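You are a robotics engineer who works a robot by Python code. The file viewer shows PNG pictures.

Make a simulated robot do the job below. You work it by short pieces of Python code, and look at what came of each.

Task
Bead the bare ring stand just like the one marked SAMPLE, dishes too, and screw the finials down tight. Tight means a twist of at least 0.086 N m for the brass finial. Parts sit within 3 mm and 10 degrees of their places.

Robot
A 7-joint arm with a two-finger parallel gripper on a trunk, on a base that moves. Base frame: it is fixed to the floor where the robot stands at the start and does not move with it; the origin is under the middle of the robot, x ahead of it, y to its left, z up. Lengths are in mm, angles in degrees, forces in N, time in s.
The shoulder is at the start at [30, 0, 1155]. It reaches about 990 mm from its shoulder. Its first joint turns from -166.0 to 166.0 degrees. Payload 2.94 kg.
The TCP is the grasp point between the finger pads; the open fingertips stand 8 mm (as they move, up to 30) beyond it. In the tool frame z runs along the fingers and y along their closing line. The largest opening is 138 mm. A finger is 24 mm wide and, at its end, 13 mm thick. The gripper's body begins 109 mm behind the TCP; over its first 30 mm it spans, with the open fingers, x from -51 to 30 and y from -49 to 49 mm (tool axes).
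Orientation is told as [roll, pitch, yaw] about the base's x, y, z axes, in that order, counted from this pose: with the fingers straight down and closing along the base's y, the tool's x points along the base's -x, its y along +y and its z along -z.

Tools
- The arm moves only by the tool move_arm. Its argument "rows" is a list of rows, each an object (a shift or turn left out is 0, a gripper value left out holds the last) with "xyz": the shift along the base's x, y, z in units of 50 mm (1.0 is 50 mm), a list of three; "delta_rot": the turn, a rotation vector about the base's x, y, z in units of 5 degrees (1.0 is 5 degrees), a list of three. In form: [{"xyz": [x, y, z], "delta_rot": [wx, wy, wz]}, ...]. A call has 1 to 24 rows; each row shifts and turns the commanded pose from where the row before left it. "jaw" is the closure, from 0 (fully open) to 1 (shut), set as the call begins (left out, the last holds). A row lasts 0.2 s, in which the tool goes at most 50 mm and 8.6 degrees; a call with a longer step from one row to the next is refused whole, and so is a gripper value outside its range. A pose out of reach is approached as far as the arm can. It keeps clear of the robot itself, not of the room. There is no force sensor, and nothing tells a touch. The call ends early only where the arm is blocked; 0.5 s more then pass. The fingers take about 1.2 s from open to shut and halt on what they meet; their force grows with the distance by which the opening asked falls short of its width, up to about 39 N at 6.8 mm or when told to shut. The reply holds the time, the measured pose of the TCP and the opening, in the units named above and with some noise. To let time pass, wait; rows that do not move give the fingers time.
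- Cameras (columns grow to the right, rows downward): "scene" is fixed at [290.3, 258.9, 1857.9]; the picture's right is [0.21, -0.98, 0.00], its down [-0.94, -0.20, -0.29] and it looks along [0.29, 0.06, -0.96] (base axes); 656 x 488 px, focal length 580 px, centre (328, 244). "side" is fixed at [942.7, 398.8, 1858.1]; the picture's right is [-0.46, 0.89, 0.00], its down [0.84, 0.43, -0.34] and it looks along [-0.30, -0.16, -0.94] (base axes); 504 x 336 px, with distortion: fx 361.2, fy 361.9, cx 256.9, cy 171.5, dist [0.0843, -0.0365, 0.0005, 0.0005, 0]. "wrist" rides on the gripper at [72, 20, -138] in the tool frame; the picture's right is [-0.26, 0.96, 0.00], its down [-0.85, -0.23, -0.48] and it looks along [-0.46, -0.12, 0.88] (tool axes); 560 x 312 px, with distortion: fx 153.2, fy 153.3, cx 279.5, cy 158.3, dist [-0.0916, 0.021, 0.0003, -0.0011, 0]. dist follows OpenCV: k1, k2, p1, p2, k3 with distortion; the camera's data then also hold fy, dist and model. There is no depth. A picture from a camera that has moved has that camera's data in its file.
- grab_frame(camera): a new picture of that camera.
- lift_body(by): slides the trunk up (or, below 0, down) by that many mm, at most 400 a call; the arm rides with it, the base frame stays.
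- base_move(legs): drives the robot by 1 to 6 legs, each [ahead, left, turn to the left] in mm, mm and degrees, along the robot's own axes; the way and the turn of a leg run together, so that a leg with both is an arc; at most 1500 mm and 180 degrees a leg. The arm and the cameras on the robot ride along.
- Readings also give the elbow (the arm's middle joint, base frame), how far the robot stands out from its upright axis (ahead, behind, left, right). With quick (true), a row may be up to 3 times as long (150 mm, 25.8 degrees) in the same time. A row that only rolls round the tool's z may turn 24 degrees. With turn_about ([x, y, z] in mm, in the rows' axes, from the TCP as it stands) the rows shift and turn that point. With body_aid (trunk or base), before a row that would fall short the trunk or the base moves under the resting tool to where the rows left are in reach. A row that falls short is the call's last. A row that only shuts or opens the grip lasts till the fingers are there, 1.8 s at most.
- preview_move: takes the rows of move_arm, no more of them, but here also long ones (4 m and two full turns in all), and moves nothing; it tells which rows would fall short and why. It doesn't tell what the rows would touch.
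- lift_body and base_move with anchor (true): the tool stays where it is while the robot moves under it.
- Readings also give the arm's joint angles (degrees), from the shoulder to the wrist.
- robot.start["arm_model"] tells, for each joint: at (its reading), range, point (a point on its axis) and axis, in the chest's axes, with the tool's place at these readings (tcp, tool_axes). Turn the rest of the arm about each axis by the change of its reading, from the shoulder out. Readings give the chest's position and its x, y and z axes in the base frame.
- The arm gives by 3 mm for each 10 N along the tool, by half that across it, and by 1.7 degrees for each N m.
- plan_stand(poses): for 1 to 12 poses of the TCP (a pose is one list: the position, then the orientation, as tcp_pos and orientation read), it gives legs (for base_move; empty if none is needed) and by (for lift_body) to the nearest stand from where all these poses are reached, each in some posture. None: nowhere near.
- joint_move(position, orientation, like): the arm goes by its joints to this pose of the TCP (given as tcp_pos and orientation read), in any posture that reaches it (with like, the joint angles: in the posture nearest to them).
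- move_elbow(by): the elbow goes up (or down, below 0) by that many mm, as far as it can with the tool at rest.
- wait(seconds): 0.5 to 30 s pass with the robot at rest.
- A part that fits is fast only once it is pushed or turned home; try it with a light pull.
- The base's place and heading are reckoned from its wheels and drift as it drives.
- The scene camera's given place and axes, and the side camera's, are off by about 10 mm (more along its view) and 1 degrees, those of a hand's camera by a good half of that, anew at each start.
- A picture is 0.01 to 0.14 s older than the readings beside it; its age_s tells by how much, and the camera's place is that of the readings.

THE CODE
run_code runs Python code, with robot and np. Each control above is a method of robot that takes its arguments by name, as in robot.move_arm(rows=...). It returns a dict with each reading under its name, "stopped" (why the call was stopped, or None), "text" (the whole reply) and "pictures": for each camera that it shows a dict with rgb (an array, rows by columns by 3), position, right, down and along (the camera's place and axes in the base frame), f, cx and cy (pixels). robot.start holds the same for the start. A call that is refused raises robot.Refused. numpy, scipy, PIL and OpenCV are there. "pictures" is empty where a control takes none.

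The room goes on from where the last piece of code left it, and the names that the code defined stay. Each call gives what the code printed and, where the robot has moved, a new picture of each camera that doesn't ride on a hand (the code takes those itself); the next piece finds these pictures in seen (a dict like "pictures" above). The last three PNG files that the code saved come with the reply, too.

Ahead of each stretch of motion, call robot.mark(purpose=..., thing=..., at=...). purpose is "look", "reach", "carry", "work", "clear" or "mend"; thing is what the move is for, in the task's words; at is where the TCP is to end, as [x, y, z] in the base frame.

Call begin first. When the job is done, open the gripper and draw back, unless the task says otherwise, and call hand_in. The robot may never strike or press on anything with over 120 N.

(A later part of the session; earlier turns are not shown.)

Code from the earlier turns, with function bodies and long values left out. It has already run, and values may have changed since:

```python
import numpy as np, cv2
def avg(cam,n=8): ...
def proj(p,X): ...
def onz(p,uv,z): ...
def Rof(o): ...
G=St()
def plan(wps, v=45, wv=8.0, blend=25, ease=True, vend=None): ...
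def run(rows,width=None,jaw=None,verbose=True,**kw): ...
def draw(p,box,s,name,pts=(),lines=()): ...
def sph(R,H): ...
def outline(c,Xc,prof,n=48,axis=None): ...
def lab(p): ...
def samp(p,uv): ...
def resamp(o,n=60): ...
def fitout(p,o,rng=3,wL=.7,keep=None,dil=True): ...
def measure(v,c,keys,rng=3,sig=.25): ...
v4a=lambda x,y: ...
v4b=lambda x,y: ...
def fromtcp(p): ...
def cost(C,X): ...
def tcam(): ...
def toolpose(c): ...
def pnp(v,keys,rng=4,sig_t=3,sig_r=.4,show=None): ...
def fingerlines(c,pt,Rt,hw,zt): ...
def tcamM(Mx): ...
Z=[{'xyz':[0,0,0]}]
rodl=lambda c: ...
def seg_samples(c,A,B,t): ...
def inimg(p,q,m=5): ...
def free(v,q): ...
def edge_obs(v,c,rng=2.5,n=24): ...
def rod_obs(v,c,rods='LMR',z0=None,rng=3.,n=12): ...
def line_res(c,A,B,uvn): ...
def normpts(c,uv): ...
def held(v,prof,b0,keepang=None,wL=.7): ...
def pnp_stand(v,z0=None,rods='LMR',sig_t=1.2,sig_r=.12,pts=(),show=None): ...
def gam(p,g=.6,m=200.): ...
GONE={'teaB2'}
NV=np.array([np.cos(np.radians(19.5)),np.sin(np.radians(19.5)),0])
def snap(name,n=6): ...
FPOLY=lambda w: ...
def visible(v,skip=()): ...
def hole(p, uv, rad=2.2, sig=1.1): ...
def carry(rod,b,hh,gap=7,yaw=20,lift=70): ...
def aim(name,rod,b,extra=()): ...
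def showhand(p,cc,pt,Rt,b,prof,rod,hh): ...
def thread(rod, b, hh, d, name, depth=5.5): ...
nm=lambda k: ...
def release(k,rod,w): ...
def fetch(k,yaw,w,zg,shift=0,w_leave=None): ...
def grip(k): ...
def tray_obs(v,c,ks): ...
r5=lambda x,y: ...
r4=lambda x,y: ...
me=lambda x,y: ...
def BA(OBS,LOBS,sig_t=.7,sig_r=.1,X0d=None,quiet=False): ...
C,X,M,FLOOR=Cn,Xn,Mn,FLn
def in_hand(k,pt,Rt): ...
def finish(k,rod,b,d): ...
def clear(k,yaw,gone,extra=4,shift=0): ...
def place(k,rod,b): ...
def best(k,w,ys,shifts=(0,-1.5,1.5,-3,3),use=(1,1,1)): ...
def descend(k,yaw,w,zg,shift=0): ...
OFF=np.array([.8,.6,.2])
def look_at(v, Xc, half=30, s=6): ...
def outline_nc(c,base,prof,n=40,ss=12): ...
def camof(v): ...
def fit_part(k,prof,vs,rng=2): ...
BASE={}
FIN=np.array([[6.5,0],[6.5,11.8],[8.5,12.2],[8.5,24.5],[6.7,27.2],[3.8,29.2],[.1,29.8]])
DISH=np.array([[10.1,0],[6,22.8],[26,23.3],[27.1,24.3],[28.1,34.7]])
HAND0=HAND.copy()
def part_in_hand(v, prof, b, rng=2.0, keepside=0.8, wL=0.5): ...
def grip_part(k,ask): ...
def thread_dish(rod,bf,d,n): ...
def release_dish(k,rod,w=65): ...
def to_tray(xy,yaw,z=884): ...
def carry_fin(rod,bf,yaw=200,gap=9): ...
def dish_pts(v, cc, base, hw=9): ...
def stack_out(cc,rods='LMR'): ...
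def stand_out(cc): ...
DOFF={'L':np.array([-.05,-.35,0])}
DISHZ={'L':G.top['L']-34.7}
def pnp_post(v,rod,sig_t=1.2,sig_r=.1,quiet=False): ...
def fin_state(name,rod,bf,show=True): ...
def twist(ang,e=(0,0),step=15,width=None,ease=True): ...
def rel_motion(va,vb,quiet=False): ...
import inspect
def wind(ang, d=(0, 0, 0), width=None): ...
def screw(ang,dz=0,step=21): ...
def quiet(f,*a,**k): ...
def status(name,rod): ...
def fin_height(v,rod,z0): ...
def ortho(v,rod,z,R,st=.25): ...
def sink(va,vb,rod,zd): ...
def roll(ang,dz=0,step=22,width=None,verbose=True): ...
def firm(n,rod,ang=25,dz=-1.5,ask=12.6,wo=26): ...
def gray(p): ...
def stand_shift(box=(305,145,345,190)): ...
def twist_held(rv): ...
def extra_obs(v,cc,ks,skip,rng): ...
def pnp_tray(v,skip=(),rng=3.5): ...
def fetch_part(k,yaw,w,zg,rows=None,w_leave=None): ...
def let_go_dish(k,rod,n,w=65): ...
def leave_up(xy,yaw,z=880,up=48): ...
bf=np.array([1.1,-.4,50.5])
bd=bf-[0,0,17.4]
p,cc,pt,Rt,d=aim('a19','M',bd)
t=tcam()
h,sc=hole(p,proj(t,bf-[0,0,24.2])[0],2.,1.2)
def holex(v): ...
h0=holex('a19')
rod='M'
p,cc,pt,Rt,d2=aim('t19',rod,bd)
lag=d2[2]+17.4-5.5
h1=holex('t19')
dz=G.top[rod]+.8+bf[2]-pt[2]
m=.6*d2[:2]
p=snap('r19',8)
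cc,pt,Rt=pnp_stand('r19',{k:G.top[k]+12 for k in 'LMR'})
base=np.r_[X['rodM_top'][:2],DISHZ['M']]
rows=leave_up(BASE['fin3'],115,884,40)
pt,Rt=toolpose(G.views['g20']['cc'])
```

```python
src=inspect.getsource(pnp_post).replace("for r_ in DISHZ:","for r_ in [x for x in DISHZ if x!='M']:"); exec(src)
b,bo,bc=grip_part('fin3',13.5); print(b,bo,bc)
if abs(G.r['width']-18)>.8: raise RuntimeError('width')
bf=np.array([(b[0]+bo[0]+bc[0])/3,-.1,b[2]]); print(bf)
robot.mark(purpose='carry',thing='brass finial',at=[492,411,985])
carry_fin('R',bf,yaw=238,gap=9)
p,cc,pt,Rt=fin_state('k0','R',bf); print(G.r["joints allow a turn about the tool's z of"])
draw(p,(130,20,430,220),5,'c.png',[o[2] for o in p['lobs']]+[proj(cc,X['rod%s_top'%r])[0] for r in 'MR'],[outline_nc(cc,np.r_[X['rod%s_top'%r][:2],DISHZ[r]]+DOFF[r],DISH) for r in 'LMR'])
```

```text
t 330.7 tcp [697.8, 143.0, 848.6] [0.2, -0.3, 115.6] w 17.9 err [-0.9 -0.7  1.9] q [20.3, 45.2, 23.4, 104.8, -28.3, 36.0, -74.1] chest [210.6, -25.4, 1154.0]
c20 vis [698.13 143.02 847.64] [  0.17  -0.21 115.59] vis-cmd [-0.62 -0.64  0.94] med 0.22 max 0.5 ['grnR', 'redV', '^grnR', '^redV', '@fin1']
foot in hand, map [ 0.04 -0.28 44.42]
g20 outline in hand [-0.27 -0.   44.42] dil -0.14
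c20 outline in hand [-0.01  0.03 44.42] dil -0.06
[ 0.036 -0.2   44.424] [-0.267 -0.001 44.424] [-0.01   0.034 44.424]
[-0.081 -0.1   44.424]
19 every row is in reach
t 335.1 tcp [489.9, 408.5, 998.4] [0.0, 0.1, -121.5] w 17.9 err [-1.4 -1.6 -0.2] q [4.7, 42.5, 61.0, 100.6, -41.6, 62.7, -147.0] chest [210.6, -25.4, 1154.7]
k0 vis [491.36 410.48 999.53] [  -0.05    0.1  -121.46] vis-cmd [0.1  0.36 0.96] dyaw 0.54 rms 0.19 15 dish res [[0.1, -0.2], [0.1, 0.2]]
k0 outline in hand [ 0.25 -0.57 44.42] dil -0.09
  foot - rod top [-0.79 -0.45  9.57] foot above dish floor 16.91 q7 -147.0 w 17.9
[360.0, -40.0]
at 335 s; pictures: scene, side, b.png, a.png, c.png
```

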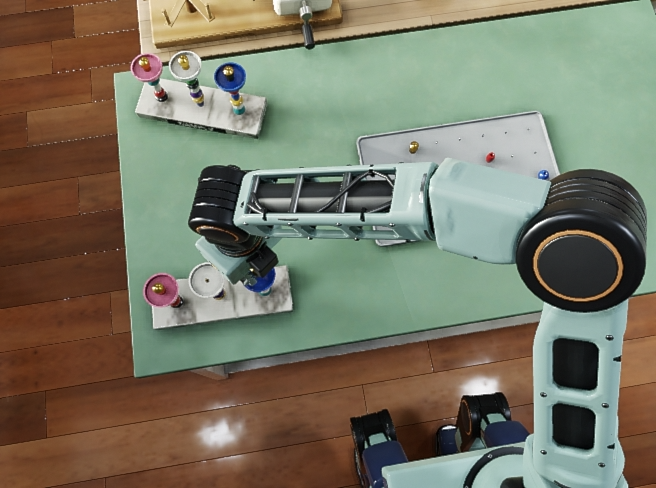

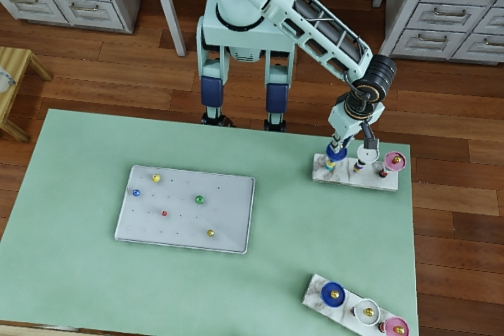

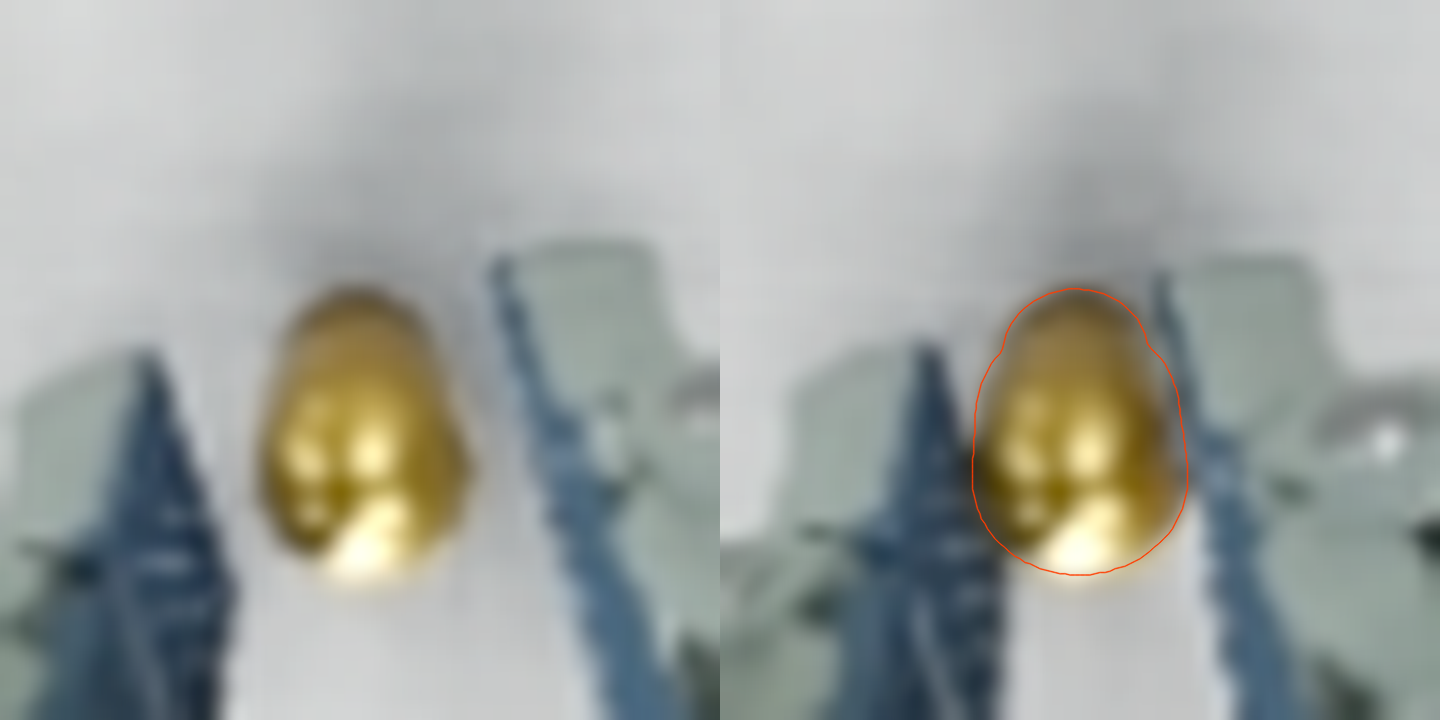

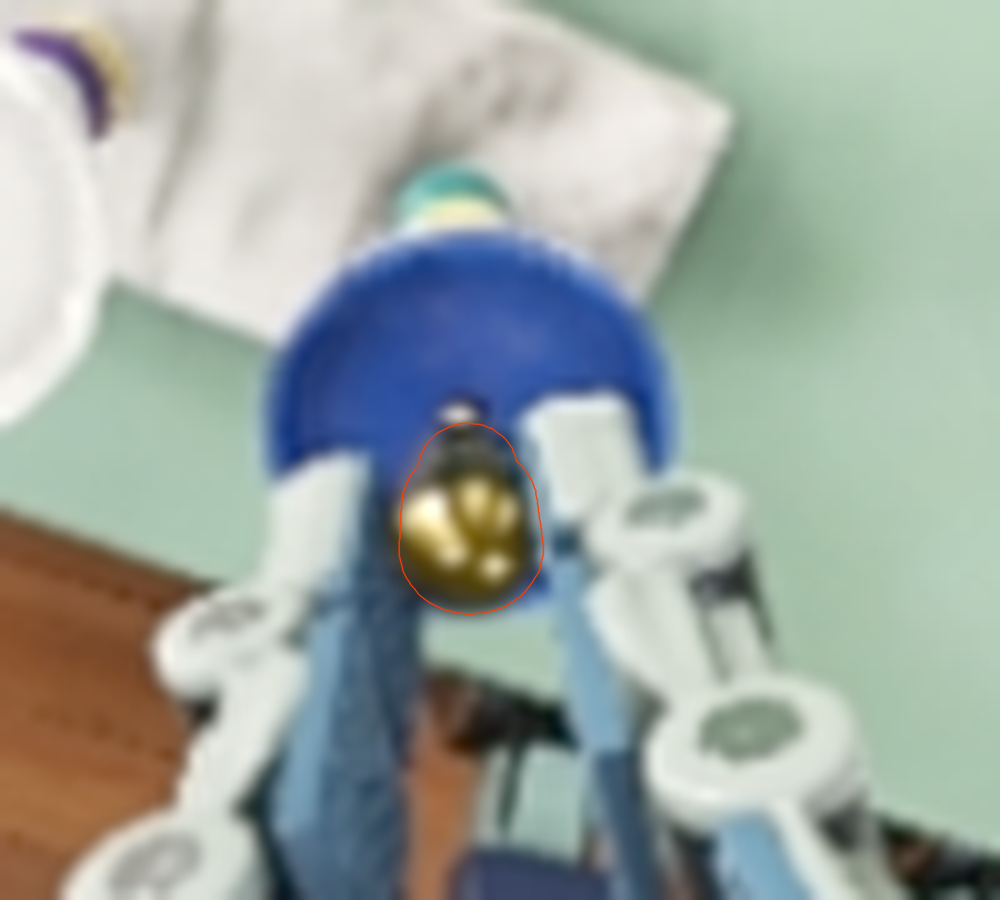

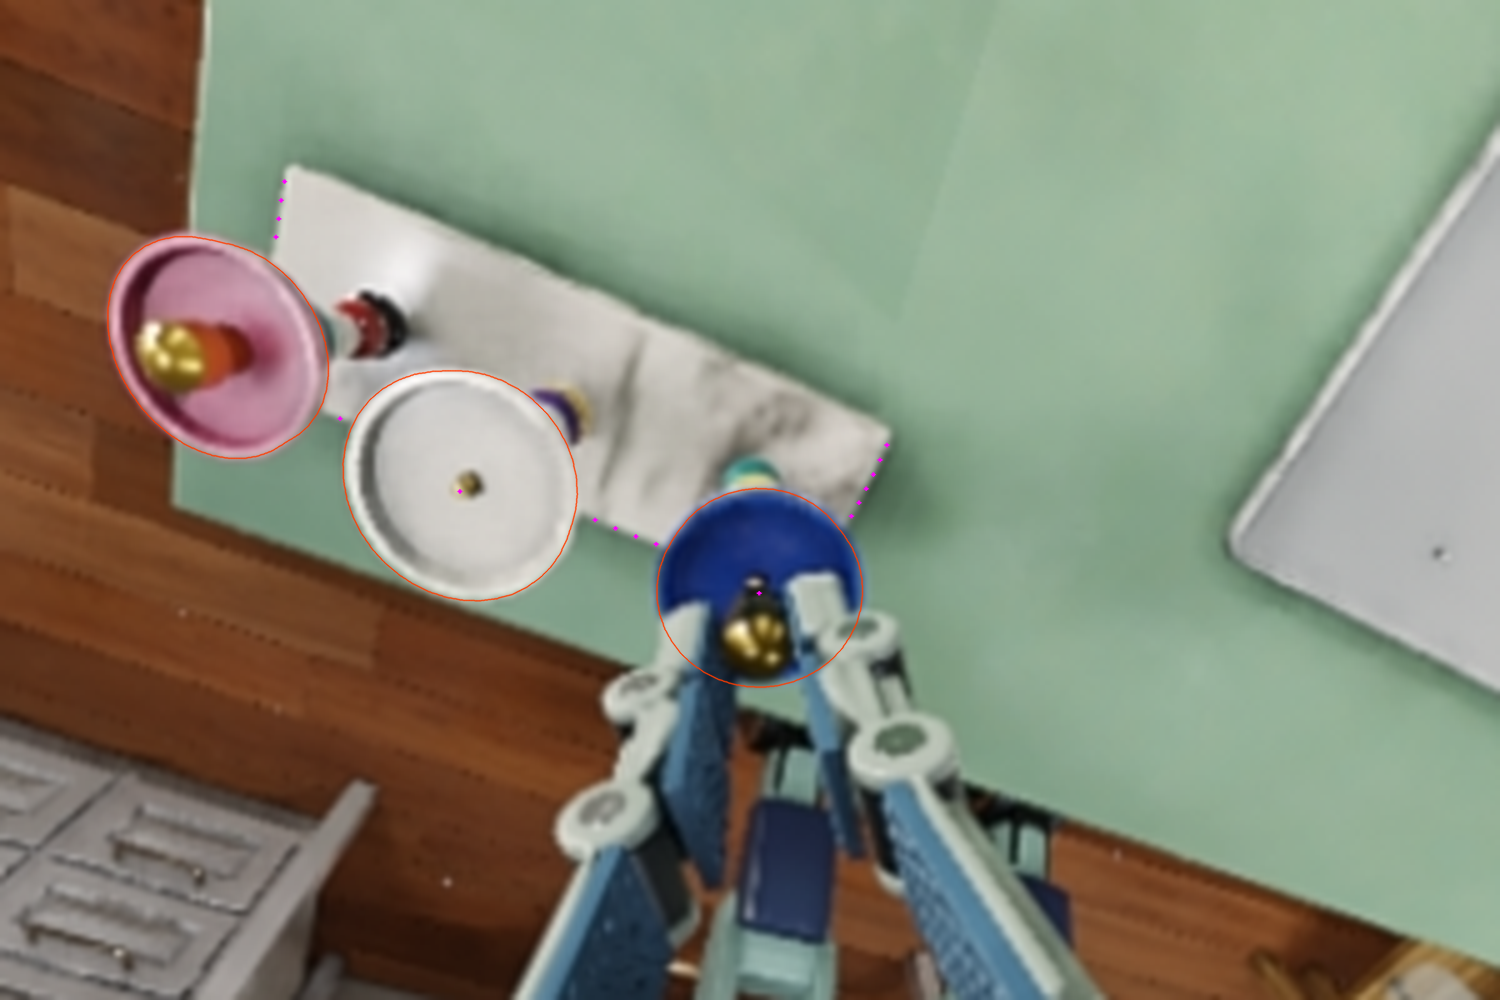

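```python
def enter(rod,name,pt,Rt,depth=2.8):
    e=X['rod%s_top'%rod]-(pt+Rt@bf)
    run(plan([(G.cp+[e[0],e[1],-3],G.cR),(G.cp+[e[0],e[1],e[2]-depth],G.cR)],v=5,blend=1))
    return fin_state(name,rod,bf)
bf=np.array([0,-.2,44.4]); p,cc,pt,Rt=enter('R','k1',pt,Rt)
```

```text
t 336.4 tcp [490.8, 410.1, 988.3] [-0.1, 0.0, -121.5] w 17.9 err [-1.3 -0.4  2.1] q [4.1, 43.6, 59.9, 100.9, -42.6, 61.4, -146.5] chest [210.5, -25.3, 1154.6]
k1 vis [492.71 410.87 987.77] [  -0.13    0.05 -121.5 ] vis-cmd [0.61 0.41 1.59] dyaw 0.5 rms 0.14 17 dish res [[0.1, -0.2], [-0.0, 0.1]]
k1 outline in hand [-0.09 -0.51 44.4 ] dil -0.0
  foot - rod top [ 0.44  0.05 -2.17] foot above dish floor 5.17 q7 -146.5 w 17.9
at 336 s; pictures: scene, side, a.png
```

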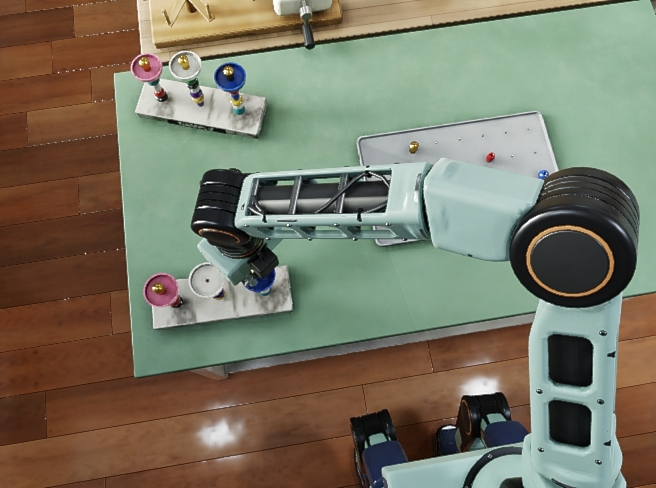

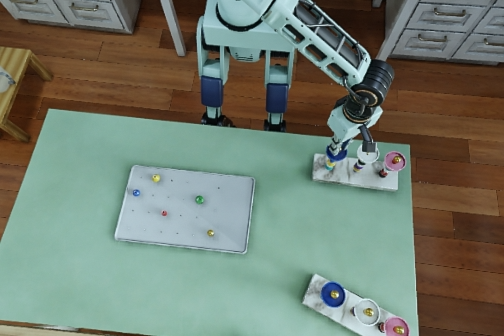

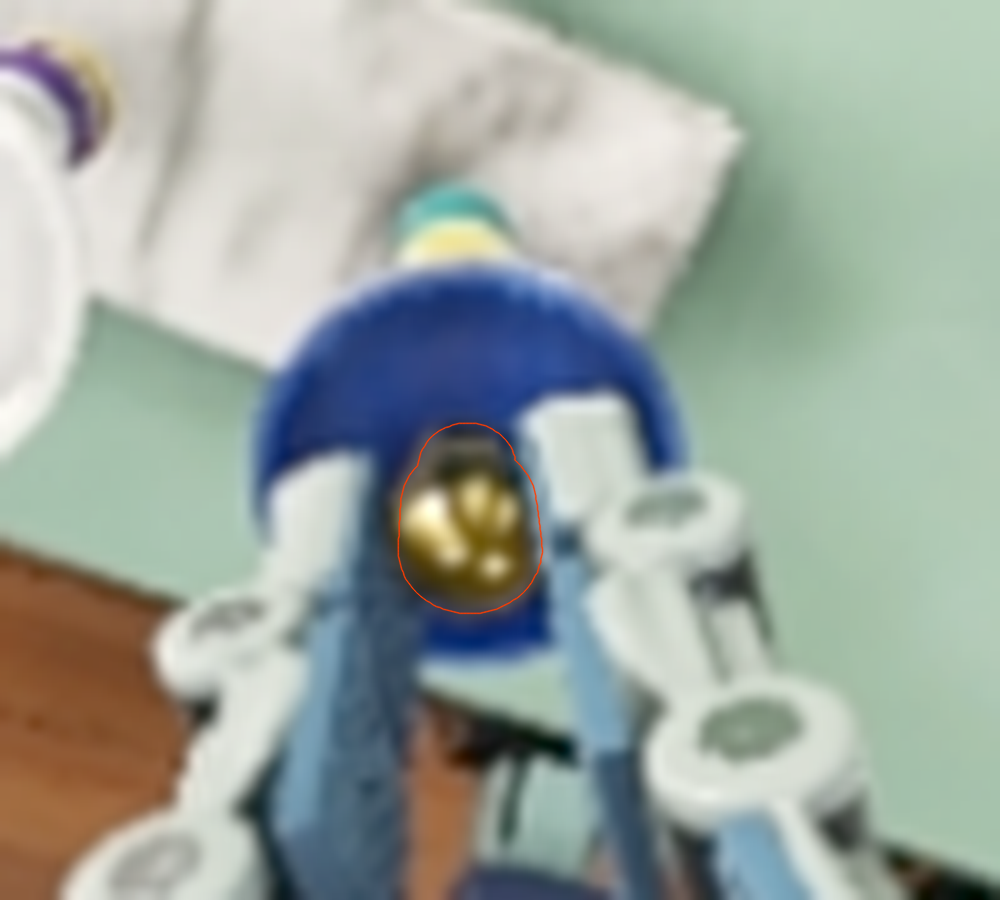

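```python
robot.mark(purpose='work',thing='brass finial',at=[492,411,983])
SIDE0=gray(avg('side',6)); BOX=(362,178,402,195)
run(plan([(G.cp+[-.2,0,-2.6],G.cR)]),verbose=False); status('k2','R')
roll(-218); dv,dr,pt=status('k3','R'); print('foot below rod top',round(945.5-(pt[2]-44.4),2),(pt-X['rodR_top'])[:2].round(2),stand_shift(BOX))
if np.hypot(*(pt-X['rodR_top'])[:2])>1.5: raise RuntimeError('off')
roll(-125,-.3); dv,dr,pt=status('k4','R'); print('foot below rod top',round(945.5-(pt[2]-44.4),2),(pt-X['rodR_top'])[:2].round(2),stand_shift(BOX),G.r["joints allow a turn about the tool's z of"])
draw(gam(G.views['k4'],.7,230),(235,95,335,185),10,'a.png',[],[outline_nc(tcam(),bf,FIN*[1,-1])])
```

```text
k2 yaw -122 lag vis 0.45 read 0.43 z 986.14 vis-cmd [0.41 0.7  2.56] tilt [-0.08  0.06] fin [-0.17 -0.29] w 17.9 n 17 q7 -146.3
t 339.8 tcp [492.0, 410.9, 984.7] [0.2, 0.1, 20.5] w 17.9 err [0.1 0.4 1.1] q [-30.5, 29.1, 9.8, 100.8, -5.9, 50.5, 43.7] chest [210.7, -25.3, 1154.7]
k3 yaw 20 lag vis 0.40 read 0.44 z 984.71 vis-cmd [-0.26  1.05  1.13] tilt [0.19 0.04] fin [-0.47 -0.17] w 17.9 n 41 q7 43.7
foot below rod top 5.19 [-0.4  0.5] [ 0.102 -0.033]
t 341.6 tcp [491.5, 409.5, 985.5] [0.2, 0.2, -104.6] w 17.9 err [-0.4 -1.   2.2] q [-51.4, 29.5, -16.9, 101.1, 10.6, 50.7, 155.7] chest [210.6, -25.4, 1154.1]
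k4 yaw -105 lag vis 0.41 read 0.37 z 985.33 vis-cmd [0.3  0.79 2.05] tilt [0.09 0.2 ] fin [-0.36 -0.28] w 17.9 n 14 q7 155.7
foot below rod top 4.57 [0.16 0.24] [0.052 0.026] [50.0, -360.0]
at 342 s; pictures: scene, side, a.png
```

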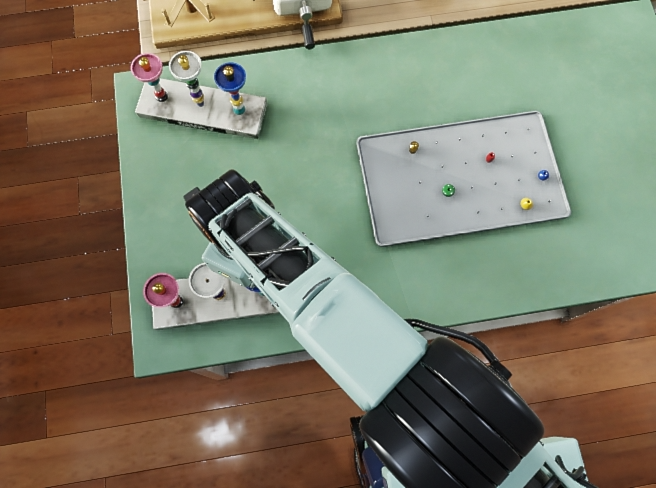

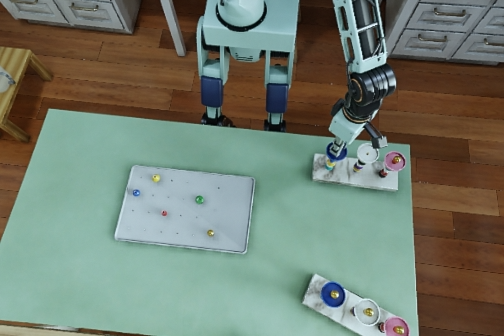

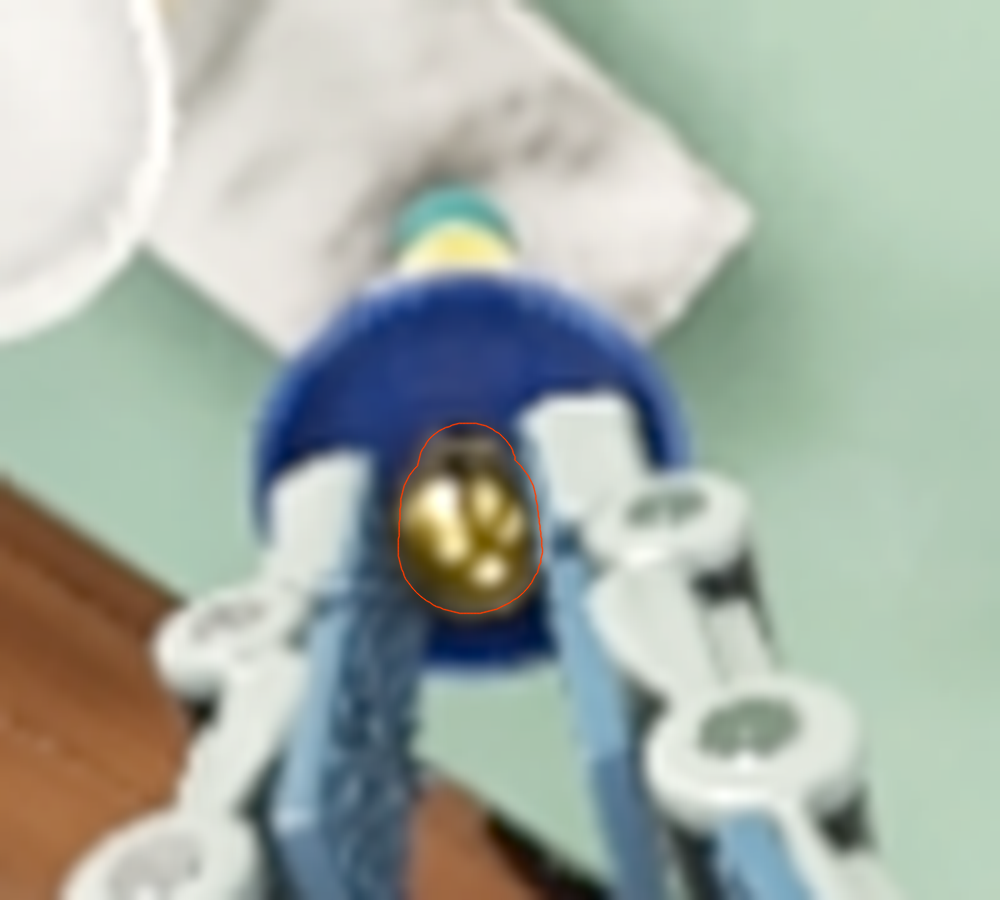

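```python
def rewind(n,rod,ang=345,d=(0,0,0)):
    run(Z,width=25,verbose=False); snap(n+'o',8); wind(ang,d)
    dv,dr,pt=status(n+'w',rod); b2=quiet(part_in_hand,n+'w',FIN,bf); e=(X['rod%s_top'%rod]-pt)[:2]
    print('  rod - tcp',e.round(2))
    if abs(b2[1]+.2)>1.3 or np.hypot(*e)>1.6: raise RuntimeError('off centre')
def stroke(n,rod,ask=14.5,ang=345,dz=-.6):
    run(Z,width=ask,verbose=False); status(n+'g',rod); roll(-ang,dz,verbose=False); dv,dr,pt=status(n+'e',rod); s=stand_shift(BOX); print('  stand',s.round(1),'t',G.r['time'])
    if np.hypot(*s)>2: raise RuntimeError('stand moved')
rewind('k5','R',345,(0,-.2,.3)); stroke('k5','R'); sink('k4','k5e','R',DISHZ['R'])
rewind('k6','R'); sink('k5o','k6o','R',DISHZ['R']); sink('k5w','k6w','R',DISHZ['R']); stroke('k6','R'); sink('k5e','k6e','R',DISHZ['R']); sink('k4','k6e','R',DISHZ['R'])
draw(gam(G.views['k6e'],.7,230),(235,95,335,185),10,'a.png',[],[outline_nc(tcam(),bf,FIN*[1,-1])])
```

```text
t 345.8 tcp [491.1, 409.6, 985.2] [0.3, 0.0, -119.4] w 25.0 err [-0.8 -0.7  1.6] q [3.6, 43.7, 59.5, 101.0, -43.1, 61.3, -148.0] chest [210.5, -25.3, 1154.8]
k5w yaw -120 lag vis 0.59 read 0.58 z 985.04 vis-cmd [0.23 0.82 1.46] tilt [0.28 0.03] fin [-0.17 -0.54] w 25.0 n 16 q7 -148.0
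  rod - tcp [-0.09 -0.07]
k5g yaw -120 lag vis 0.58 read 0.58 z 984.97 vis-cmd [0.25 0.87 1.39] tilt [0.3 0. ] fin [-0.2  -0.42] w 18.2 n 16 q7 -148.0
k5e yaw -105 lag vis 0.27 read 0.25 z 984.12 vis-cmd [0.39 0.9  1.14] tilt [ 0.05 -0.16] fin [-0.43 -0.21] w 18.2 n 15 q7 155.3
  stand [0. 0.] t 350.4
k4 k5e rim [ 0.23 -0.05] dome [0.25 0.25] finial dz -0.57 side 0.12
t 354.6 tcp [491.4, 409.2, 984.6] [-0.1, -0.3, -119.3] w 25.2 err [-0.5 -1.1  1.6] q [4.3, 44.4, 60.4, 100.9, -43.5, 61.8, -148.1] chest [212.4, -26.4, 1155.0]
k6w yaw -120 lag vis 0.74 read 0.73 z 984.8 vis-cmd [1.04 0.35 1.83] tilt [-0.15 -0.16] fin [ 0.19 -1.16] w 25.2 n 17 q7 -148.1
  rod - tcp [-0.9  0.4]
k5o k6o rim [ 0.09 -0.05] dome [0.17 0.29] finial dz -0.69 side 0.08
k5w k6w rim [ 0.14 -0.16] dome [0.14 0.25] finial dz -0.63 side 0.27
k6g yaw -120 lag vis 0.34 read 0.28 z 984.53 vis-cmd [0.26 0.62 1.55] tilt [-0.19 -0.1 ] fin [ 0.02 -0.57] w 18.0 n 17 q7 -147.7
k6e yaw -105 lag vis 0.24 read 0.19 z 983.86 vis-cmd [0.56 1.05 1.49] tilt [-0.05 -0.22] fin [-0.12 -0.52] w 18.0 n 15 q7 155.9
  stand [ 0. -0.] t 359.3
k5e k6e rim [0.05 0.2 ] dome [0.24 0.39] finial dz -0.53 side -0.08
k4 k6e rim [0.21 0.15] dome [0.5  0.63] finial dz -1.16 side -0.03
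at 359 s; pictures: scene, side, a.png
```

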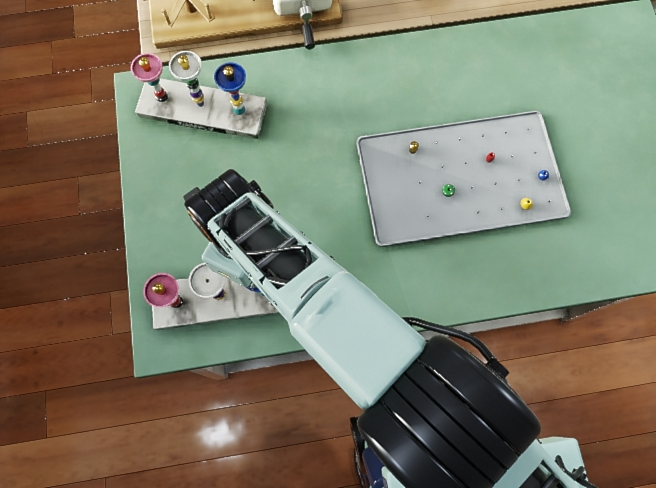

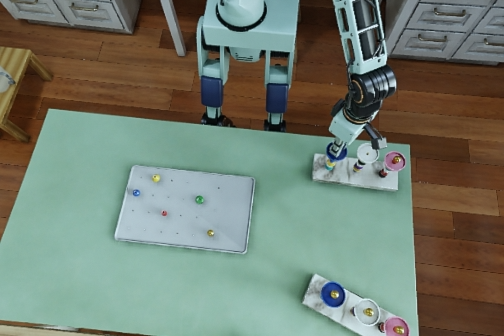

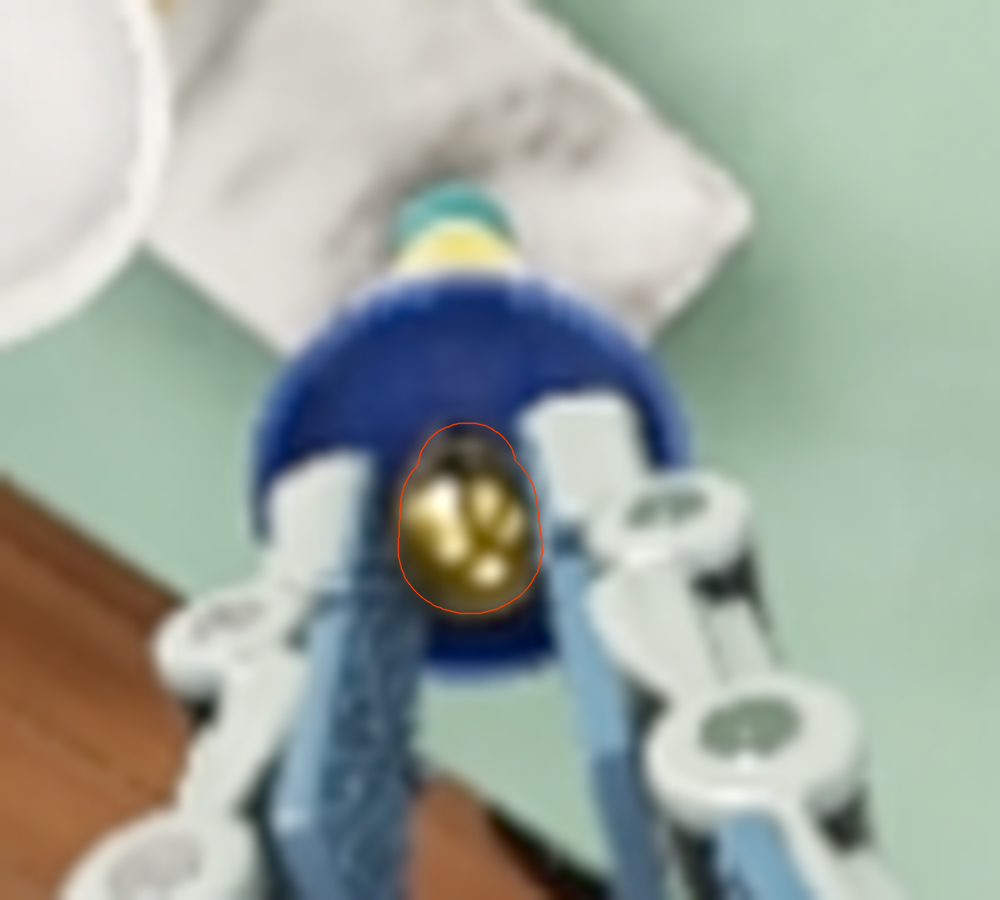

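```python
rewind('k7','R',345,(-.2,0,0)); sink('k6o','k7o','R',DISHZ['R']); sink('k6w','k7w','R',DISHZ['R']); stroke('k7','R'); sink('k6e','k7e','R',DISHZ['R']); sink('k5e','k7e','R',DISHZ['R']); rel_motion('k6e','k7e')
draw(gam(G.views['k7e'],.7,230),(235,95,335,185),10,'a.png',[],[outline_nc(tcam(),bf,FIN*[1,-1])])
```

```text
t 363.6 tcp [491.0, 410.0, 983.3] [0.2, 0.0, -119.4] w 25.0 err [-0.7 -0.3  0.9] q [3.6, 43.8, 59.4, 101.1, -43.1, 61.1, -148.1] chest [211.1, -26.1, 1156.1]
k7w yaw -120 lag vis 0.59 read 0.58 z 984.06 vis-cmd [1.21 0.39 1.69] tilt [0.23 0.02] fin [ 0.11 -1.21] w 25.0 n 16 q7 -148.1
  rod - tcp [-0.87  0.36]
k6o k7o rim [-0.09  0.13] dome [0.24 0.33] finial dz -0.67 side -0.19
k6w k7w rim [0.09 0.02] dome [0.29 0.23] finial dz -0.59 side -0.00
k7g yaw -120 lag vis 0.74 read 0.72 z 984.24 vis-cmd [0.82 1.42 1.87] tilt [0.25 0.02] fin [-0.49 -0.41] w 18.1 n 16 q7 -148.2
k7e yaw -105 lag vis 0.58 read 0.56 z 983.36 vis-cmd [0.97 1.55 1.58] tilt [-0.12 -0.11] fin [-0.64 -0.3 ] w 18.1 n 14 q7 154.8
  stand [-0.2 -0.1] t 368.2
k6e k7e rim [0.03 0.02] dome [0.16 0.26] finial dz -0.55 side -0.00
k5e k7e rim [0.01 0.16] dome [0.41 0.66] finial dz -1.28 side -0.12
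k6e -> k7e moved [ 0.09  0.57 -0.4 ] turned [0.111 0.073 0.229] n 7634 res 0.0095
at 368 s; pictures: scene, side, a.png
```

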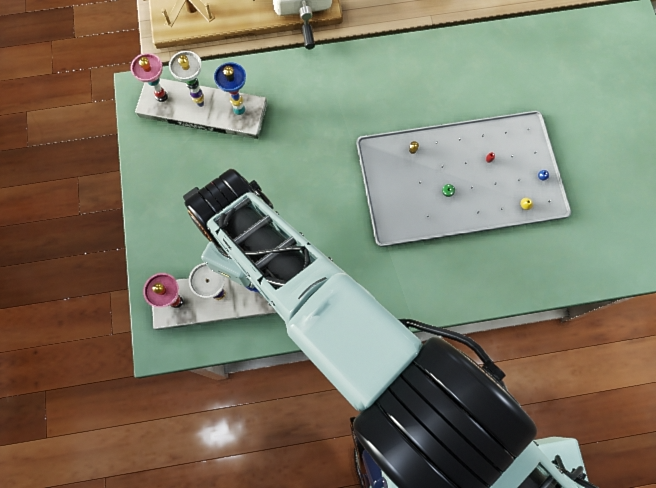

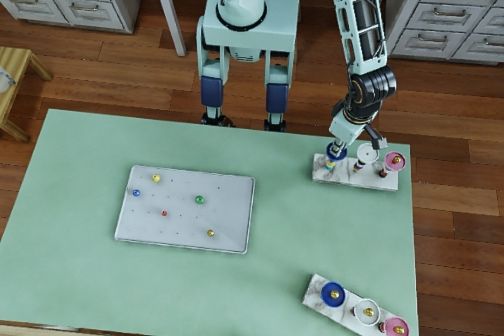

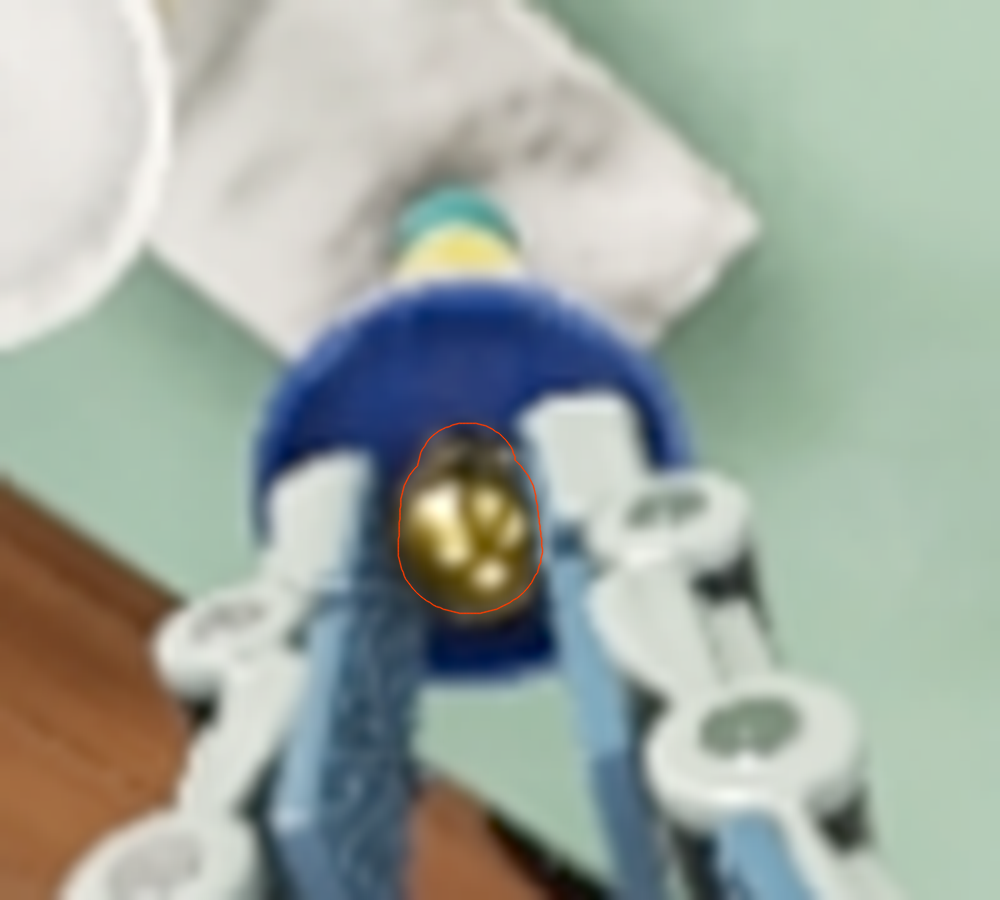

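```python
rewind('k8','R',345,(-.4,-.2,.4)); sink('k7o','k8o','R',DISHZ['R']); sink('k7w','k8w','R',DISHZ['R'])
def hard(n,rod,parts,dz=-2.):
    run(Z,width=9,verbose=False); status(n+'g',rod)
    for i,a in enumerate(parts):
        roll(-a,dz if i==0 else 0,verbose=False); status(n+'_%d'%i,rod); s=stand_shift(BOX); print('  stand',s.round(1),'read z',round(G.r['tcp_pos'][2]-G.cp[2],1))
        if np.hypot(*s)>2: raise RuntimeError('stand moved')
    return n+'_%d'%i
LAST=hard('k8','R',(80,70,70,60,65)); sink('k7e',LAST,'R',DISHZ['R']); sink('k6e',LAST,'R',DISHZ['R']); rel_motion('k6e',LAST); rel_motion('k7e',LAST)
draw(gam(G.views[LAST],.7,230),(235,95,335,185),10,'a.png',[],[outline_nc(tcam(),bf,FIN*[1,-1])])
```

```text
t 372.4 tcp [489.6, 410.1, 982.3] [0.0, 0.1, -119.2] w 25.4 err [-1.7  0.   0.1] q [3.6, 43.5, 59.2, 101.3, -42.7, 60.8, -148.5] chest [212.2, -26.0, 1155.5]
k8w yaw -120 lag vis 0.83 read 0.83 z 983.45 vis-cmd [0.27 0.52 1.28] tilt [-0.02  0.13] fin [ 0.48 -0.36] w 25.4 n 16 q7 -148.5
  rod - tcp [0.46 0.43]
k7o k8o rim [0.13 0.05] dome [0.14 0.37] finial dz -0.58 side 0.13
k7w k8w rim [-0.46  0.07] dome [0.11 0.21] finial dz -0.99 side -0.33
k8g yaw -120 lag vis 0.82 read 0.81 z 983.29 vis-cmd [0.66 0.32 1.12] tilt [0.04 0.11] fin [ 0.81 -0.41] w 18.0 n 17 q7 -148.5
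k8_0 yaw 160 lag vis 0.52 read 0.51 z 982.6 vis-cmd [-0.15  1.    2.42] tilt [-0.09 -0.02] fin [ 0.79 -0.04] w 18.0 n 7 q7 -78.3
  stand [ 0.  -0.1] read z 3.5
k8_1 yaw 90 lag vis 0.90 read 0.87 z 981.39 vis-cmd [0.07 0.19 1.21] tilt [-0.11 -0.17] fin [-1.17  0.22] w 18.0 n 17 q7 -18.0
  stand [-0.3 -0.1] read z 0.8
k8_2 yaw 20 lag vis 0.77 read 0.73 z 981.13 vis-cmd [-1.56  1.05  0.95] tilt [ 0.08 -0.02] fin [-2.62 -0.28] w 18.0 n 41 q7 43.6
  stand [ 0.  -0.1] read z 1.5
k8_3 yaw -40 lag vis 0.61 read 0.50 z 981.08 vis-cmd [-0.18  2.39  0.9 ] tilt [0.11 0.03] fin [-2.23 -0.35] w 18.0 n 31 q7 97.0
  stand [-0.3 -0.1] read z 0.7
k8_4 yaw -105 lag vis 0.55 read 0.52 z 981.86 vis-cmd [0.86 0.99 1.68] tilt [ 0.1  -0.14] fin [-0.57 -0.43] w 18.0 n 14 q7 154.4
  stand [-0.4 -0.1] read z 1.7
k7e k8_4 rim [-0.33 -0.05] dome [-0.18  0.05] finial dz -0.30 side -0.09
k6e k8_4 rim [-0.31 -0.03] dome [-0.02  0.31] finial dz -0.88 side -0.10
k6e -> k8_4 moved [-0.38 -0.49 -2.19] turned [ 0.066 -0.089  0.232] n 7634 res 0.0096
k7e -> k8_4 moved [-0.46 -1.07 -1.79] turned [-0.044 -0.16   0.009] n 7521 res 0.0087
at 380 s; pictures: scene, side, a.png
```

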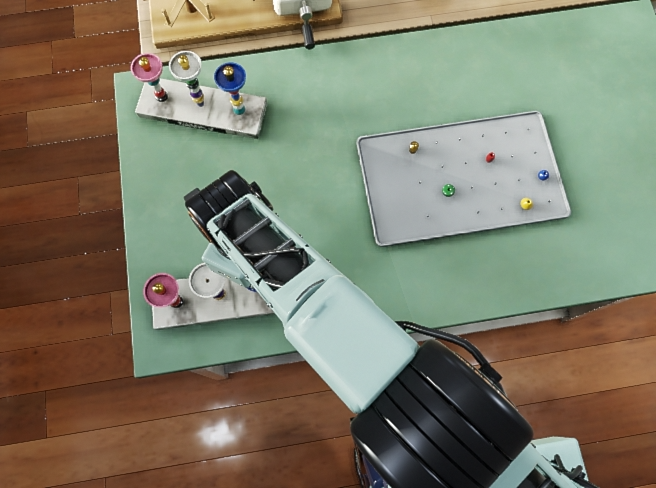

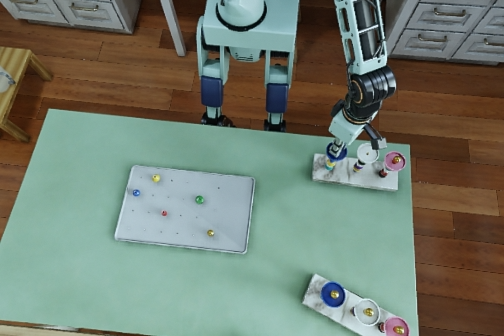

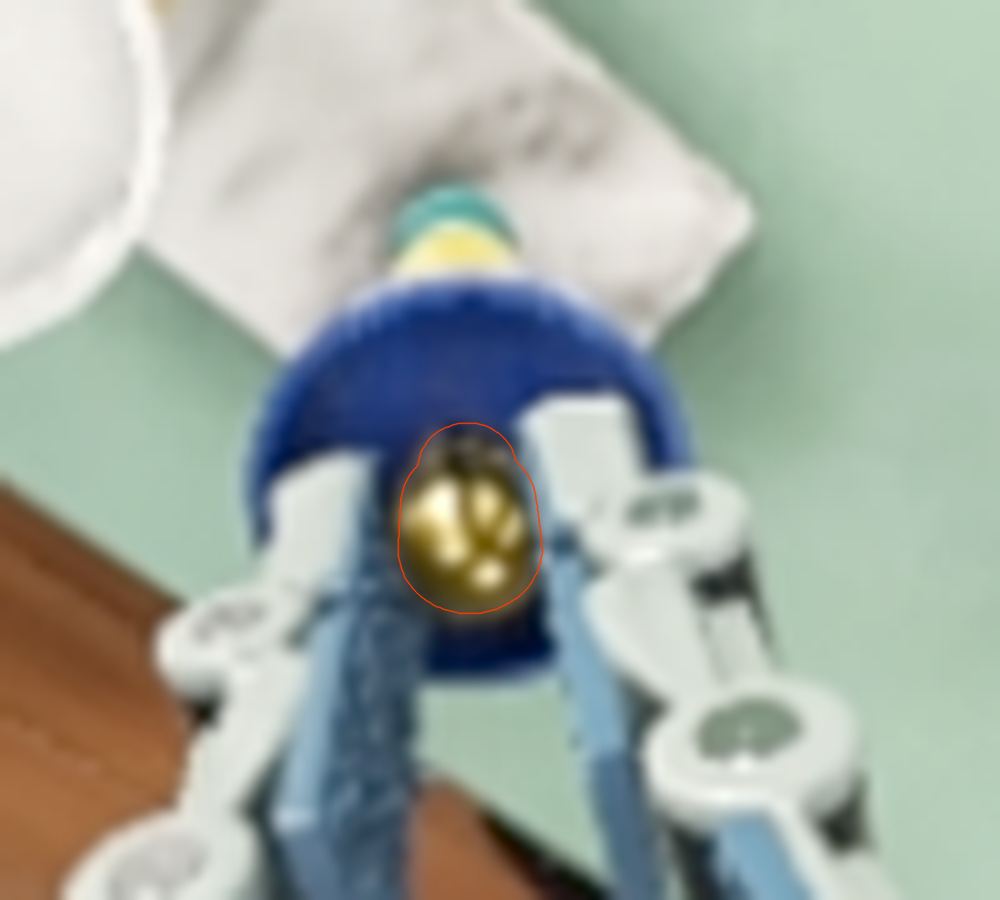

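```python
robot.mark(purpose='clear',thing='brass finial',at=[492,411,1020])
run(Z,width=26); snap('k9o',10); m,rv=rel_motion(LAST,'k9o'); twist_held(rv); sink('k8o','k9o','R',DISHZ['R']); sink('k7o','k9o','R',DISHZ['R']); sink('k5o','k9o','R',DISHZ['R'])
for a,b_ in(('k4','k5o'),('k5e','k6o'),('k6e','k7o'),('k7e','k8o')): m,rv=rel_motion(a,b_); twist_held(rv)
print([(y,np.round(clear('fin1',y,GONE,5),1).tolist()) for y in range(20,151,15)])
```

```text
t 380.4 tcp [491.0, 410.1, 981.7] [0.1, -0.2, -104.5] w 25.9 err [-0.3  0.   1.5] q [-53.0, 30.3, -18.9, 101.1, 12.1, 50.7, 154.4] chest [210.3, -26.8, 1154.9]
k8_4 -> k9o moved [-0.27 -0.05 -0.17] turned [ 0.006  0.008 -0.007] n 7519 res 0.005
spring -0.007 deg, tilt coupling -0.009 -> twist about -0.001 N m
k8o k9o rim [-0.1  -0.05] dome [0.08 0.  ] finial dz -0.27 side -0.13
k7o k9o rim [0.07 0.03] dome [0.23 0.37] finial dz -0.75 side 0.02
k5o k9o rim [-0.13  0.11] dome [0.63 0.98] finial dz -2.33 side -0.27
k4 -> k5o moved [-0.12  0.02 -0.03] turned [-0.012 -0.005 -0.119] n 7612 res 0.0073
spring -0.119 deg, tilt coupling 0.010 -> twist about 0.076 N m
k5e -> k6o moved [ 0.05 -0.12 -0.04] turned [ 0.175 -0.007 -0.04 ] n 7594 res 0.0081
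spring -0.040 deg, tilt coupling -0.089 -> twist about -0.029 N m
k6e -> k7o moved [-0.12  0.09  0.06] turned [-0.007  0.014  0.432] n 7634 res 0.0104
spring 0.432 deg, tilt coupling -0.006 -> twist about -0.257 N m
k7e -> k8o moved [-0.02 -0.24 -0.06] turned [ 0.086 -0.005 -0.083] n 7521 res 0.0083
spring -0.083 deg, tilt coupling -0.043 -> twist about 0.024 N m
[(20, [74.0, 28.1, 36.2]), (35, [80.6, 22.0, 41.1]), (50, [83.5, 16.6, 47.7]), (65, [79.1, 12.9, 51.6]), (80, [72.8, 11.0, 50.9]), (95, [68.2, 11.1, 45.9]), (110, [66.1, 13.2, 39.5]), (125, [66.6, 11.2, 35.3]), (140, [68.5, 10.9, 34.4])]
at 380 s; pictures: scene, side
```

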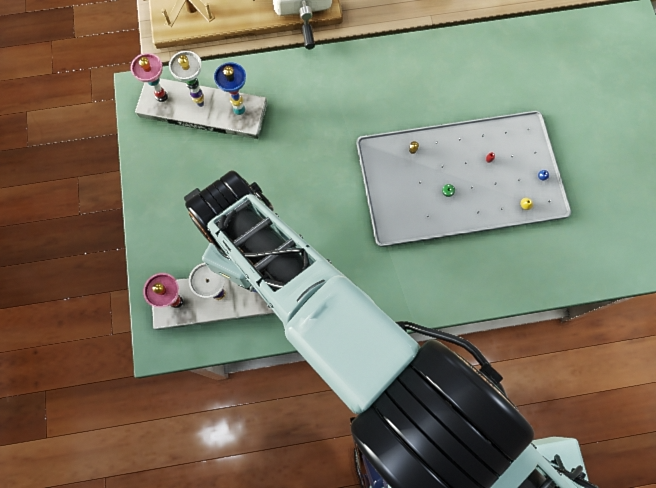

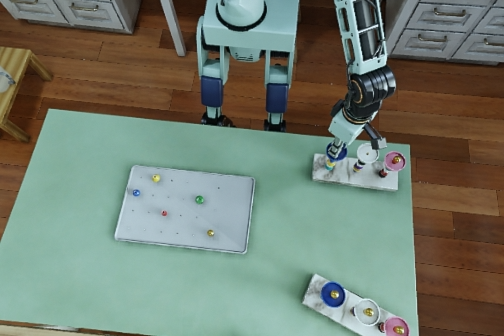

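```python
Ry=lambda y:Rof([0,0,y])
t=np.r_[BASE['fin1'][:2],884]-OFF; w1=G.cp+[0,0,42]; w2=G.cp+NV*75+[0,-25,44]; dv=t-w2; dv[2]=0; w3=t-dv/np.linalg.norm(dv)*25+[0,0,30]
rows=plan([(w1,Ry(-90)),(w2,Ry(-62)),(w3,Ry(52)),(t,Ry(65))],blend=18,wv=8.4); print(len(rows),np.cumsum([r['xyz'] for r in rows],0)[:5].round(2)*50,robot.preview_move(rows=rows[:24])['text'])
if len(rows)>24: raise RuntimeError('long')
fetch_part('fin1',65,27,847,rows=rows)
draw(gam(G.views['g21'],.7,230),(245,105,320,180),10,'b.png',[],[outline_nc(G.views['g21']['cc'],BASE['fin1'],FIN)]); pt,Rt=toolpose(G.views['g21']['cc']); print(Rt.T@(BASE['fin1']-pt))
```

```text
23 [[ 0.   0.   9. ]
 [ 0.   0.  27. ]
 [ 7.   0.  42. ]
 [27.   0.  43. ]
 [47.5  0.  43.5]] every row is in reach
t 385.5 tcp [825.7, 192.2, 883.4] [0.1, 0.1, 65.5] w 26.9 err [-2.2 -0.5 -0.4] q [10.0, 56.9, 15.3, 69.0, -15.3, 56.3, -37.3] chest [210.3, -26.9, 1154.6]
h21 vis [827.34 192.1  883.05] [ 0.11  0.14 65.42] vis-cmd [-0.56 -0.6  -0.75] med 0.3 max 0.6 ['grnR', 'redV', '^grnR', '^redV']
target px off [-0.51 -0.14 -0.14]
t 386.6 tcp [826.5, 193.9, 848.3] [0.1, 0.1, 65.5] w 26.9 err [-2.6 -0.1  0.6] q [9.5, 60.4, 14.5, 68.3, -15.8, 53.4, -36.9] chest [210.4, -26.8, 1154.6]
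g21 vis [828.21 193.3  847.32] [ 0.04  0.13 65.43] vis-cmd [-0.93 -0.71 -0.42] med 0.33 max 0.6 ['grnR', 'redV', '^grnR', '^redV']
[-0.3   -0.479 44.109]
at 387 s; pictures: scene, side, a.png, b.png
```

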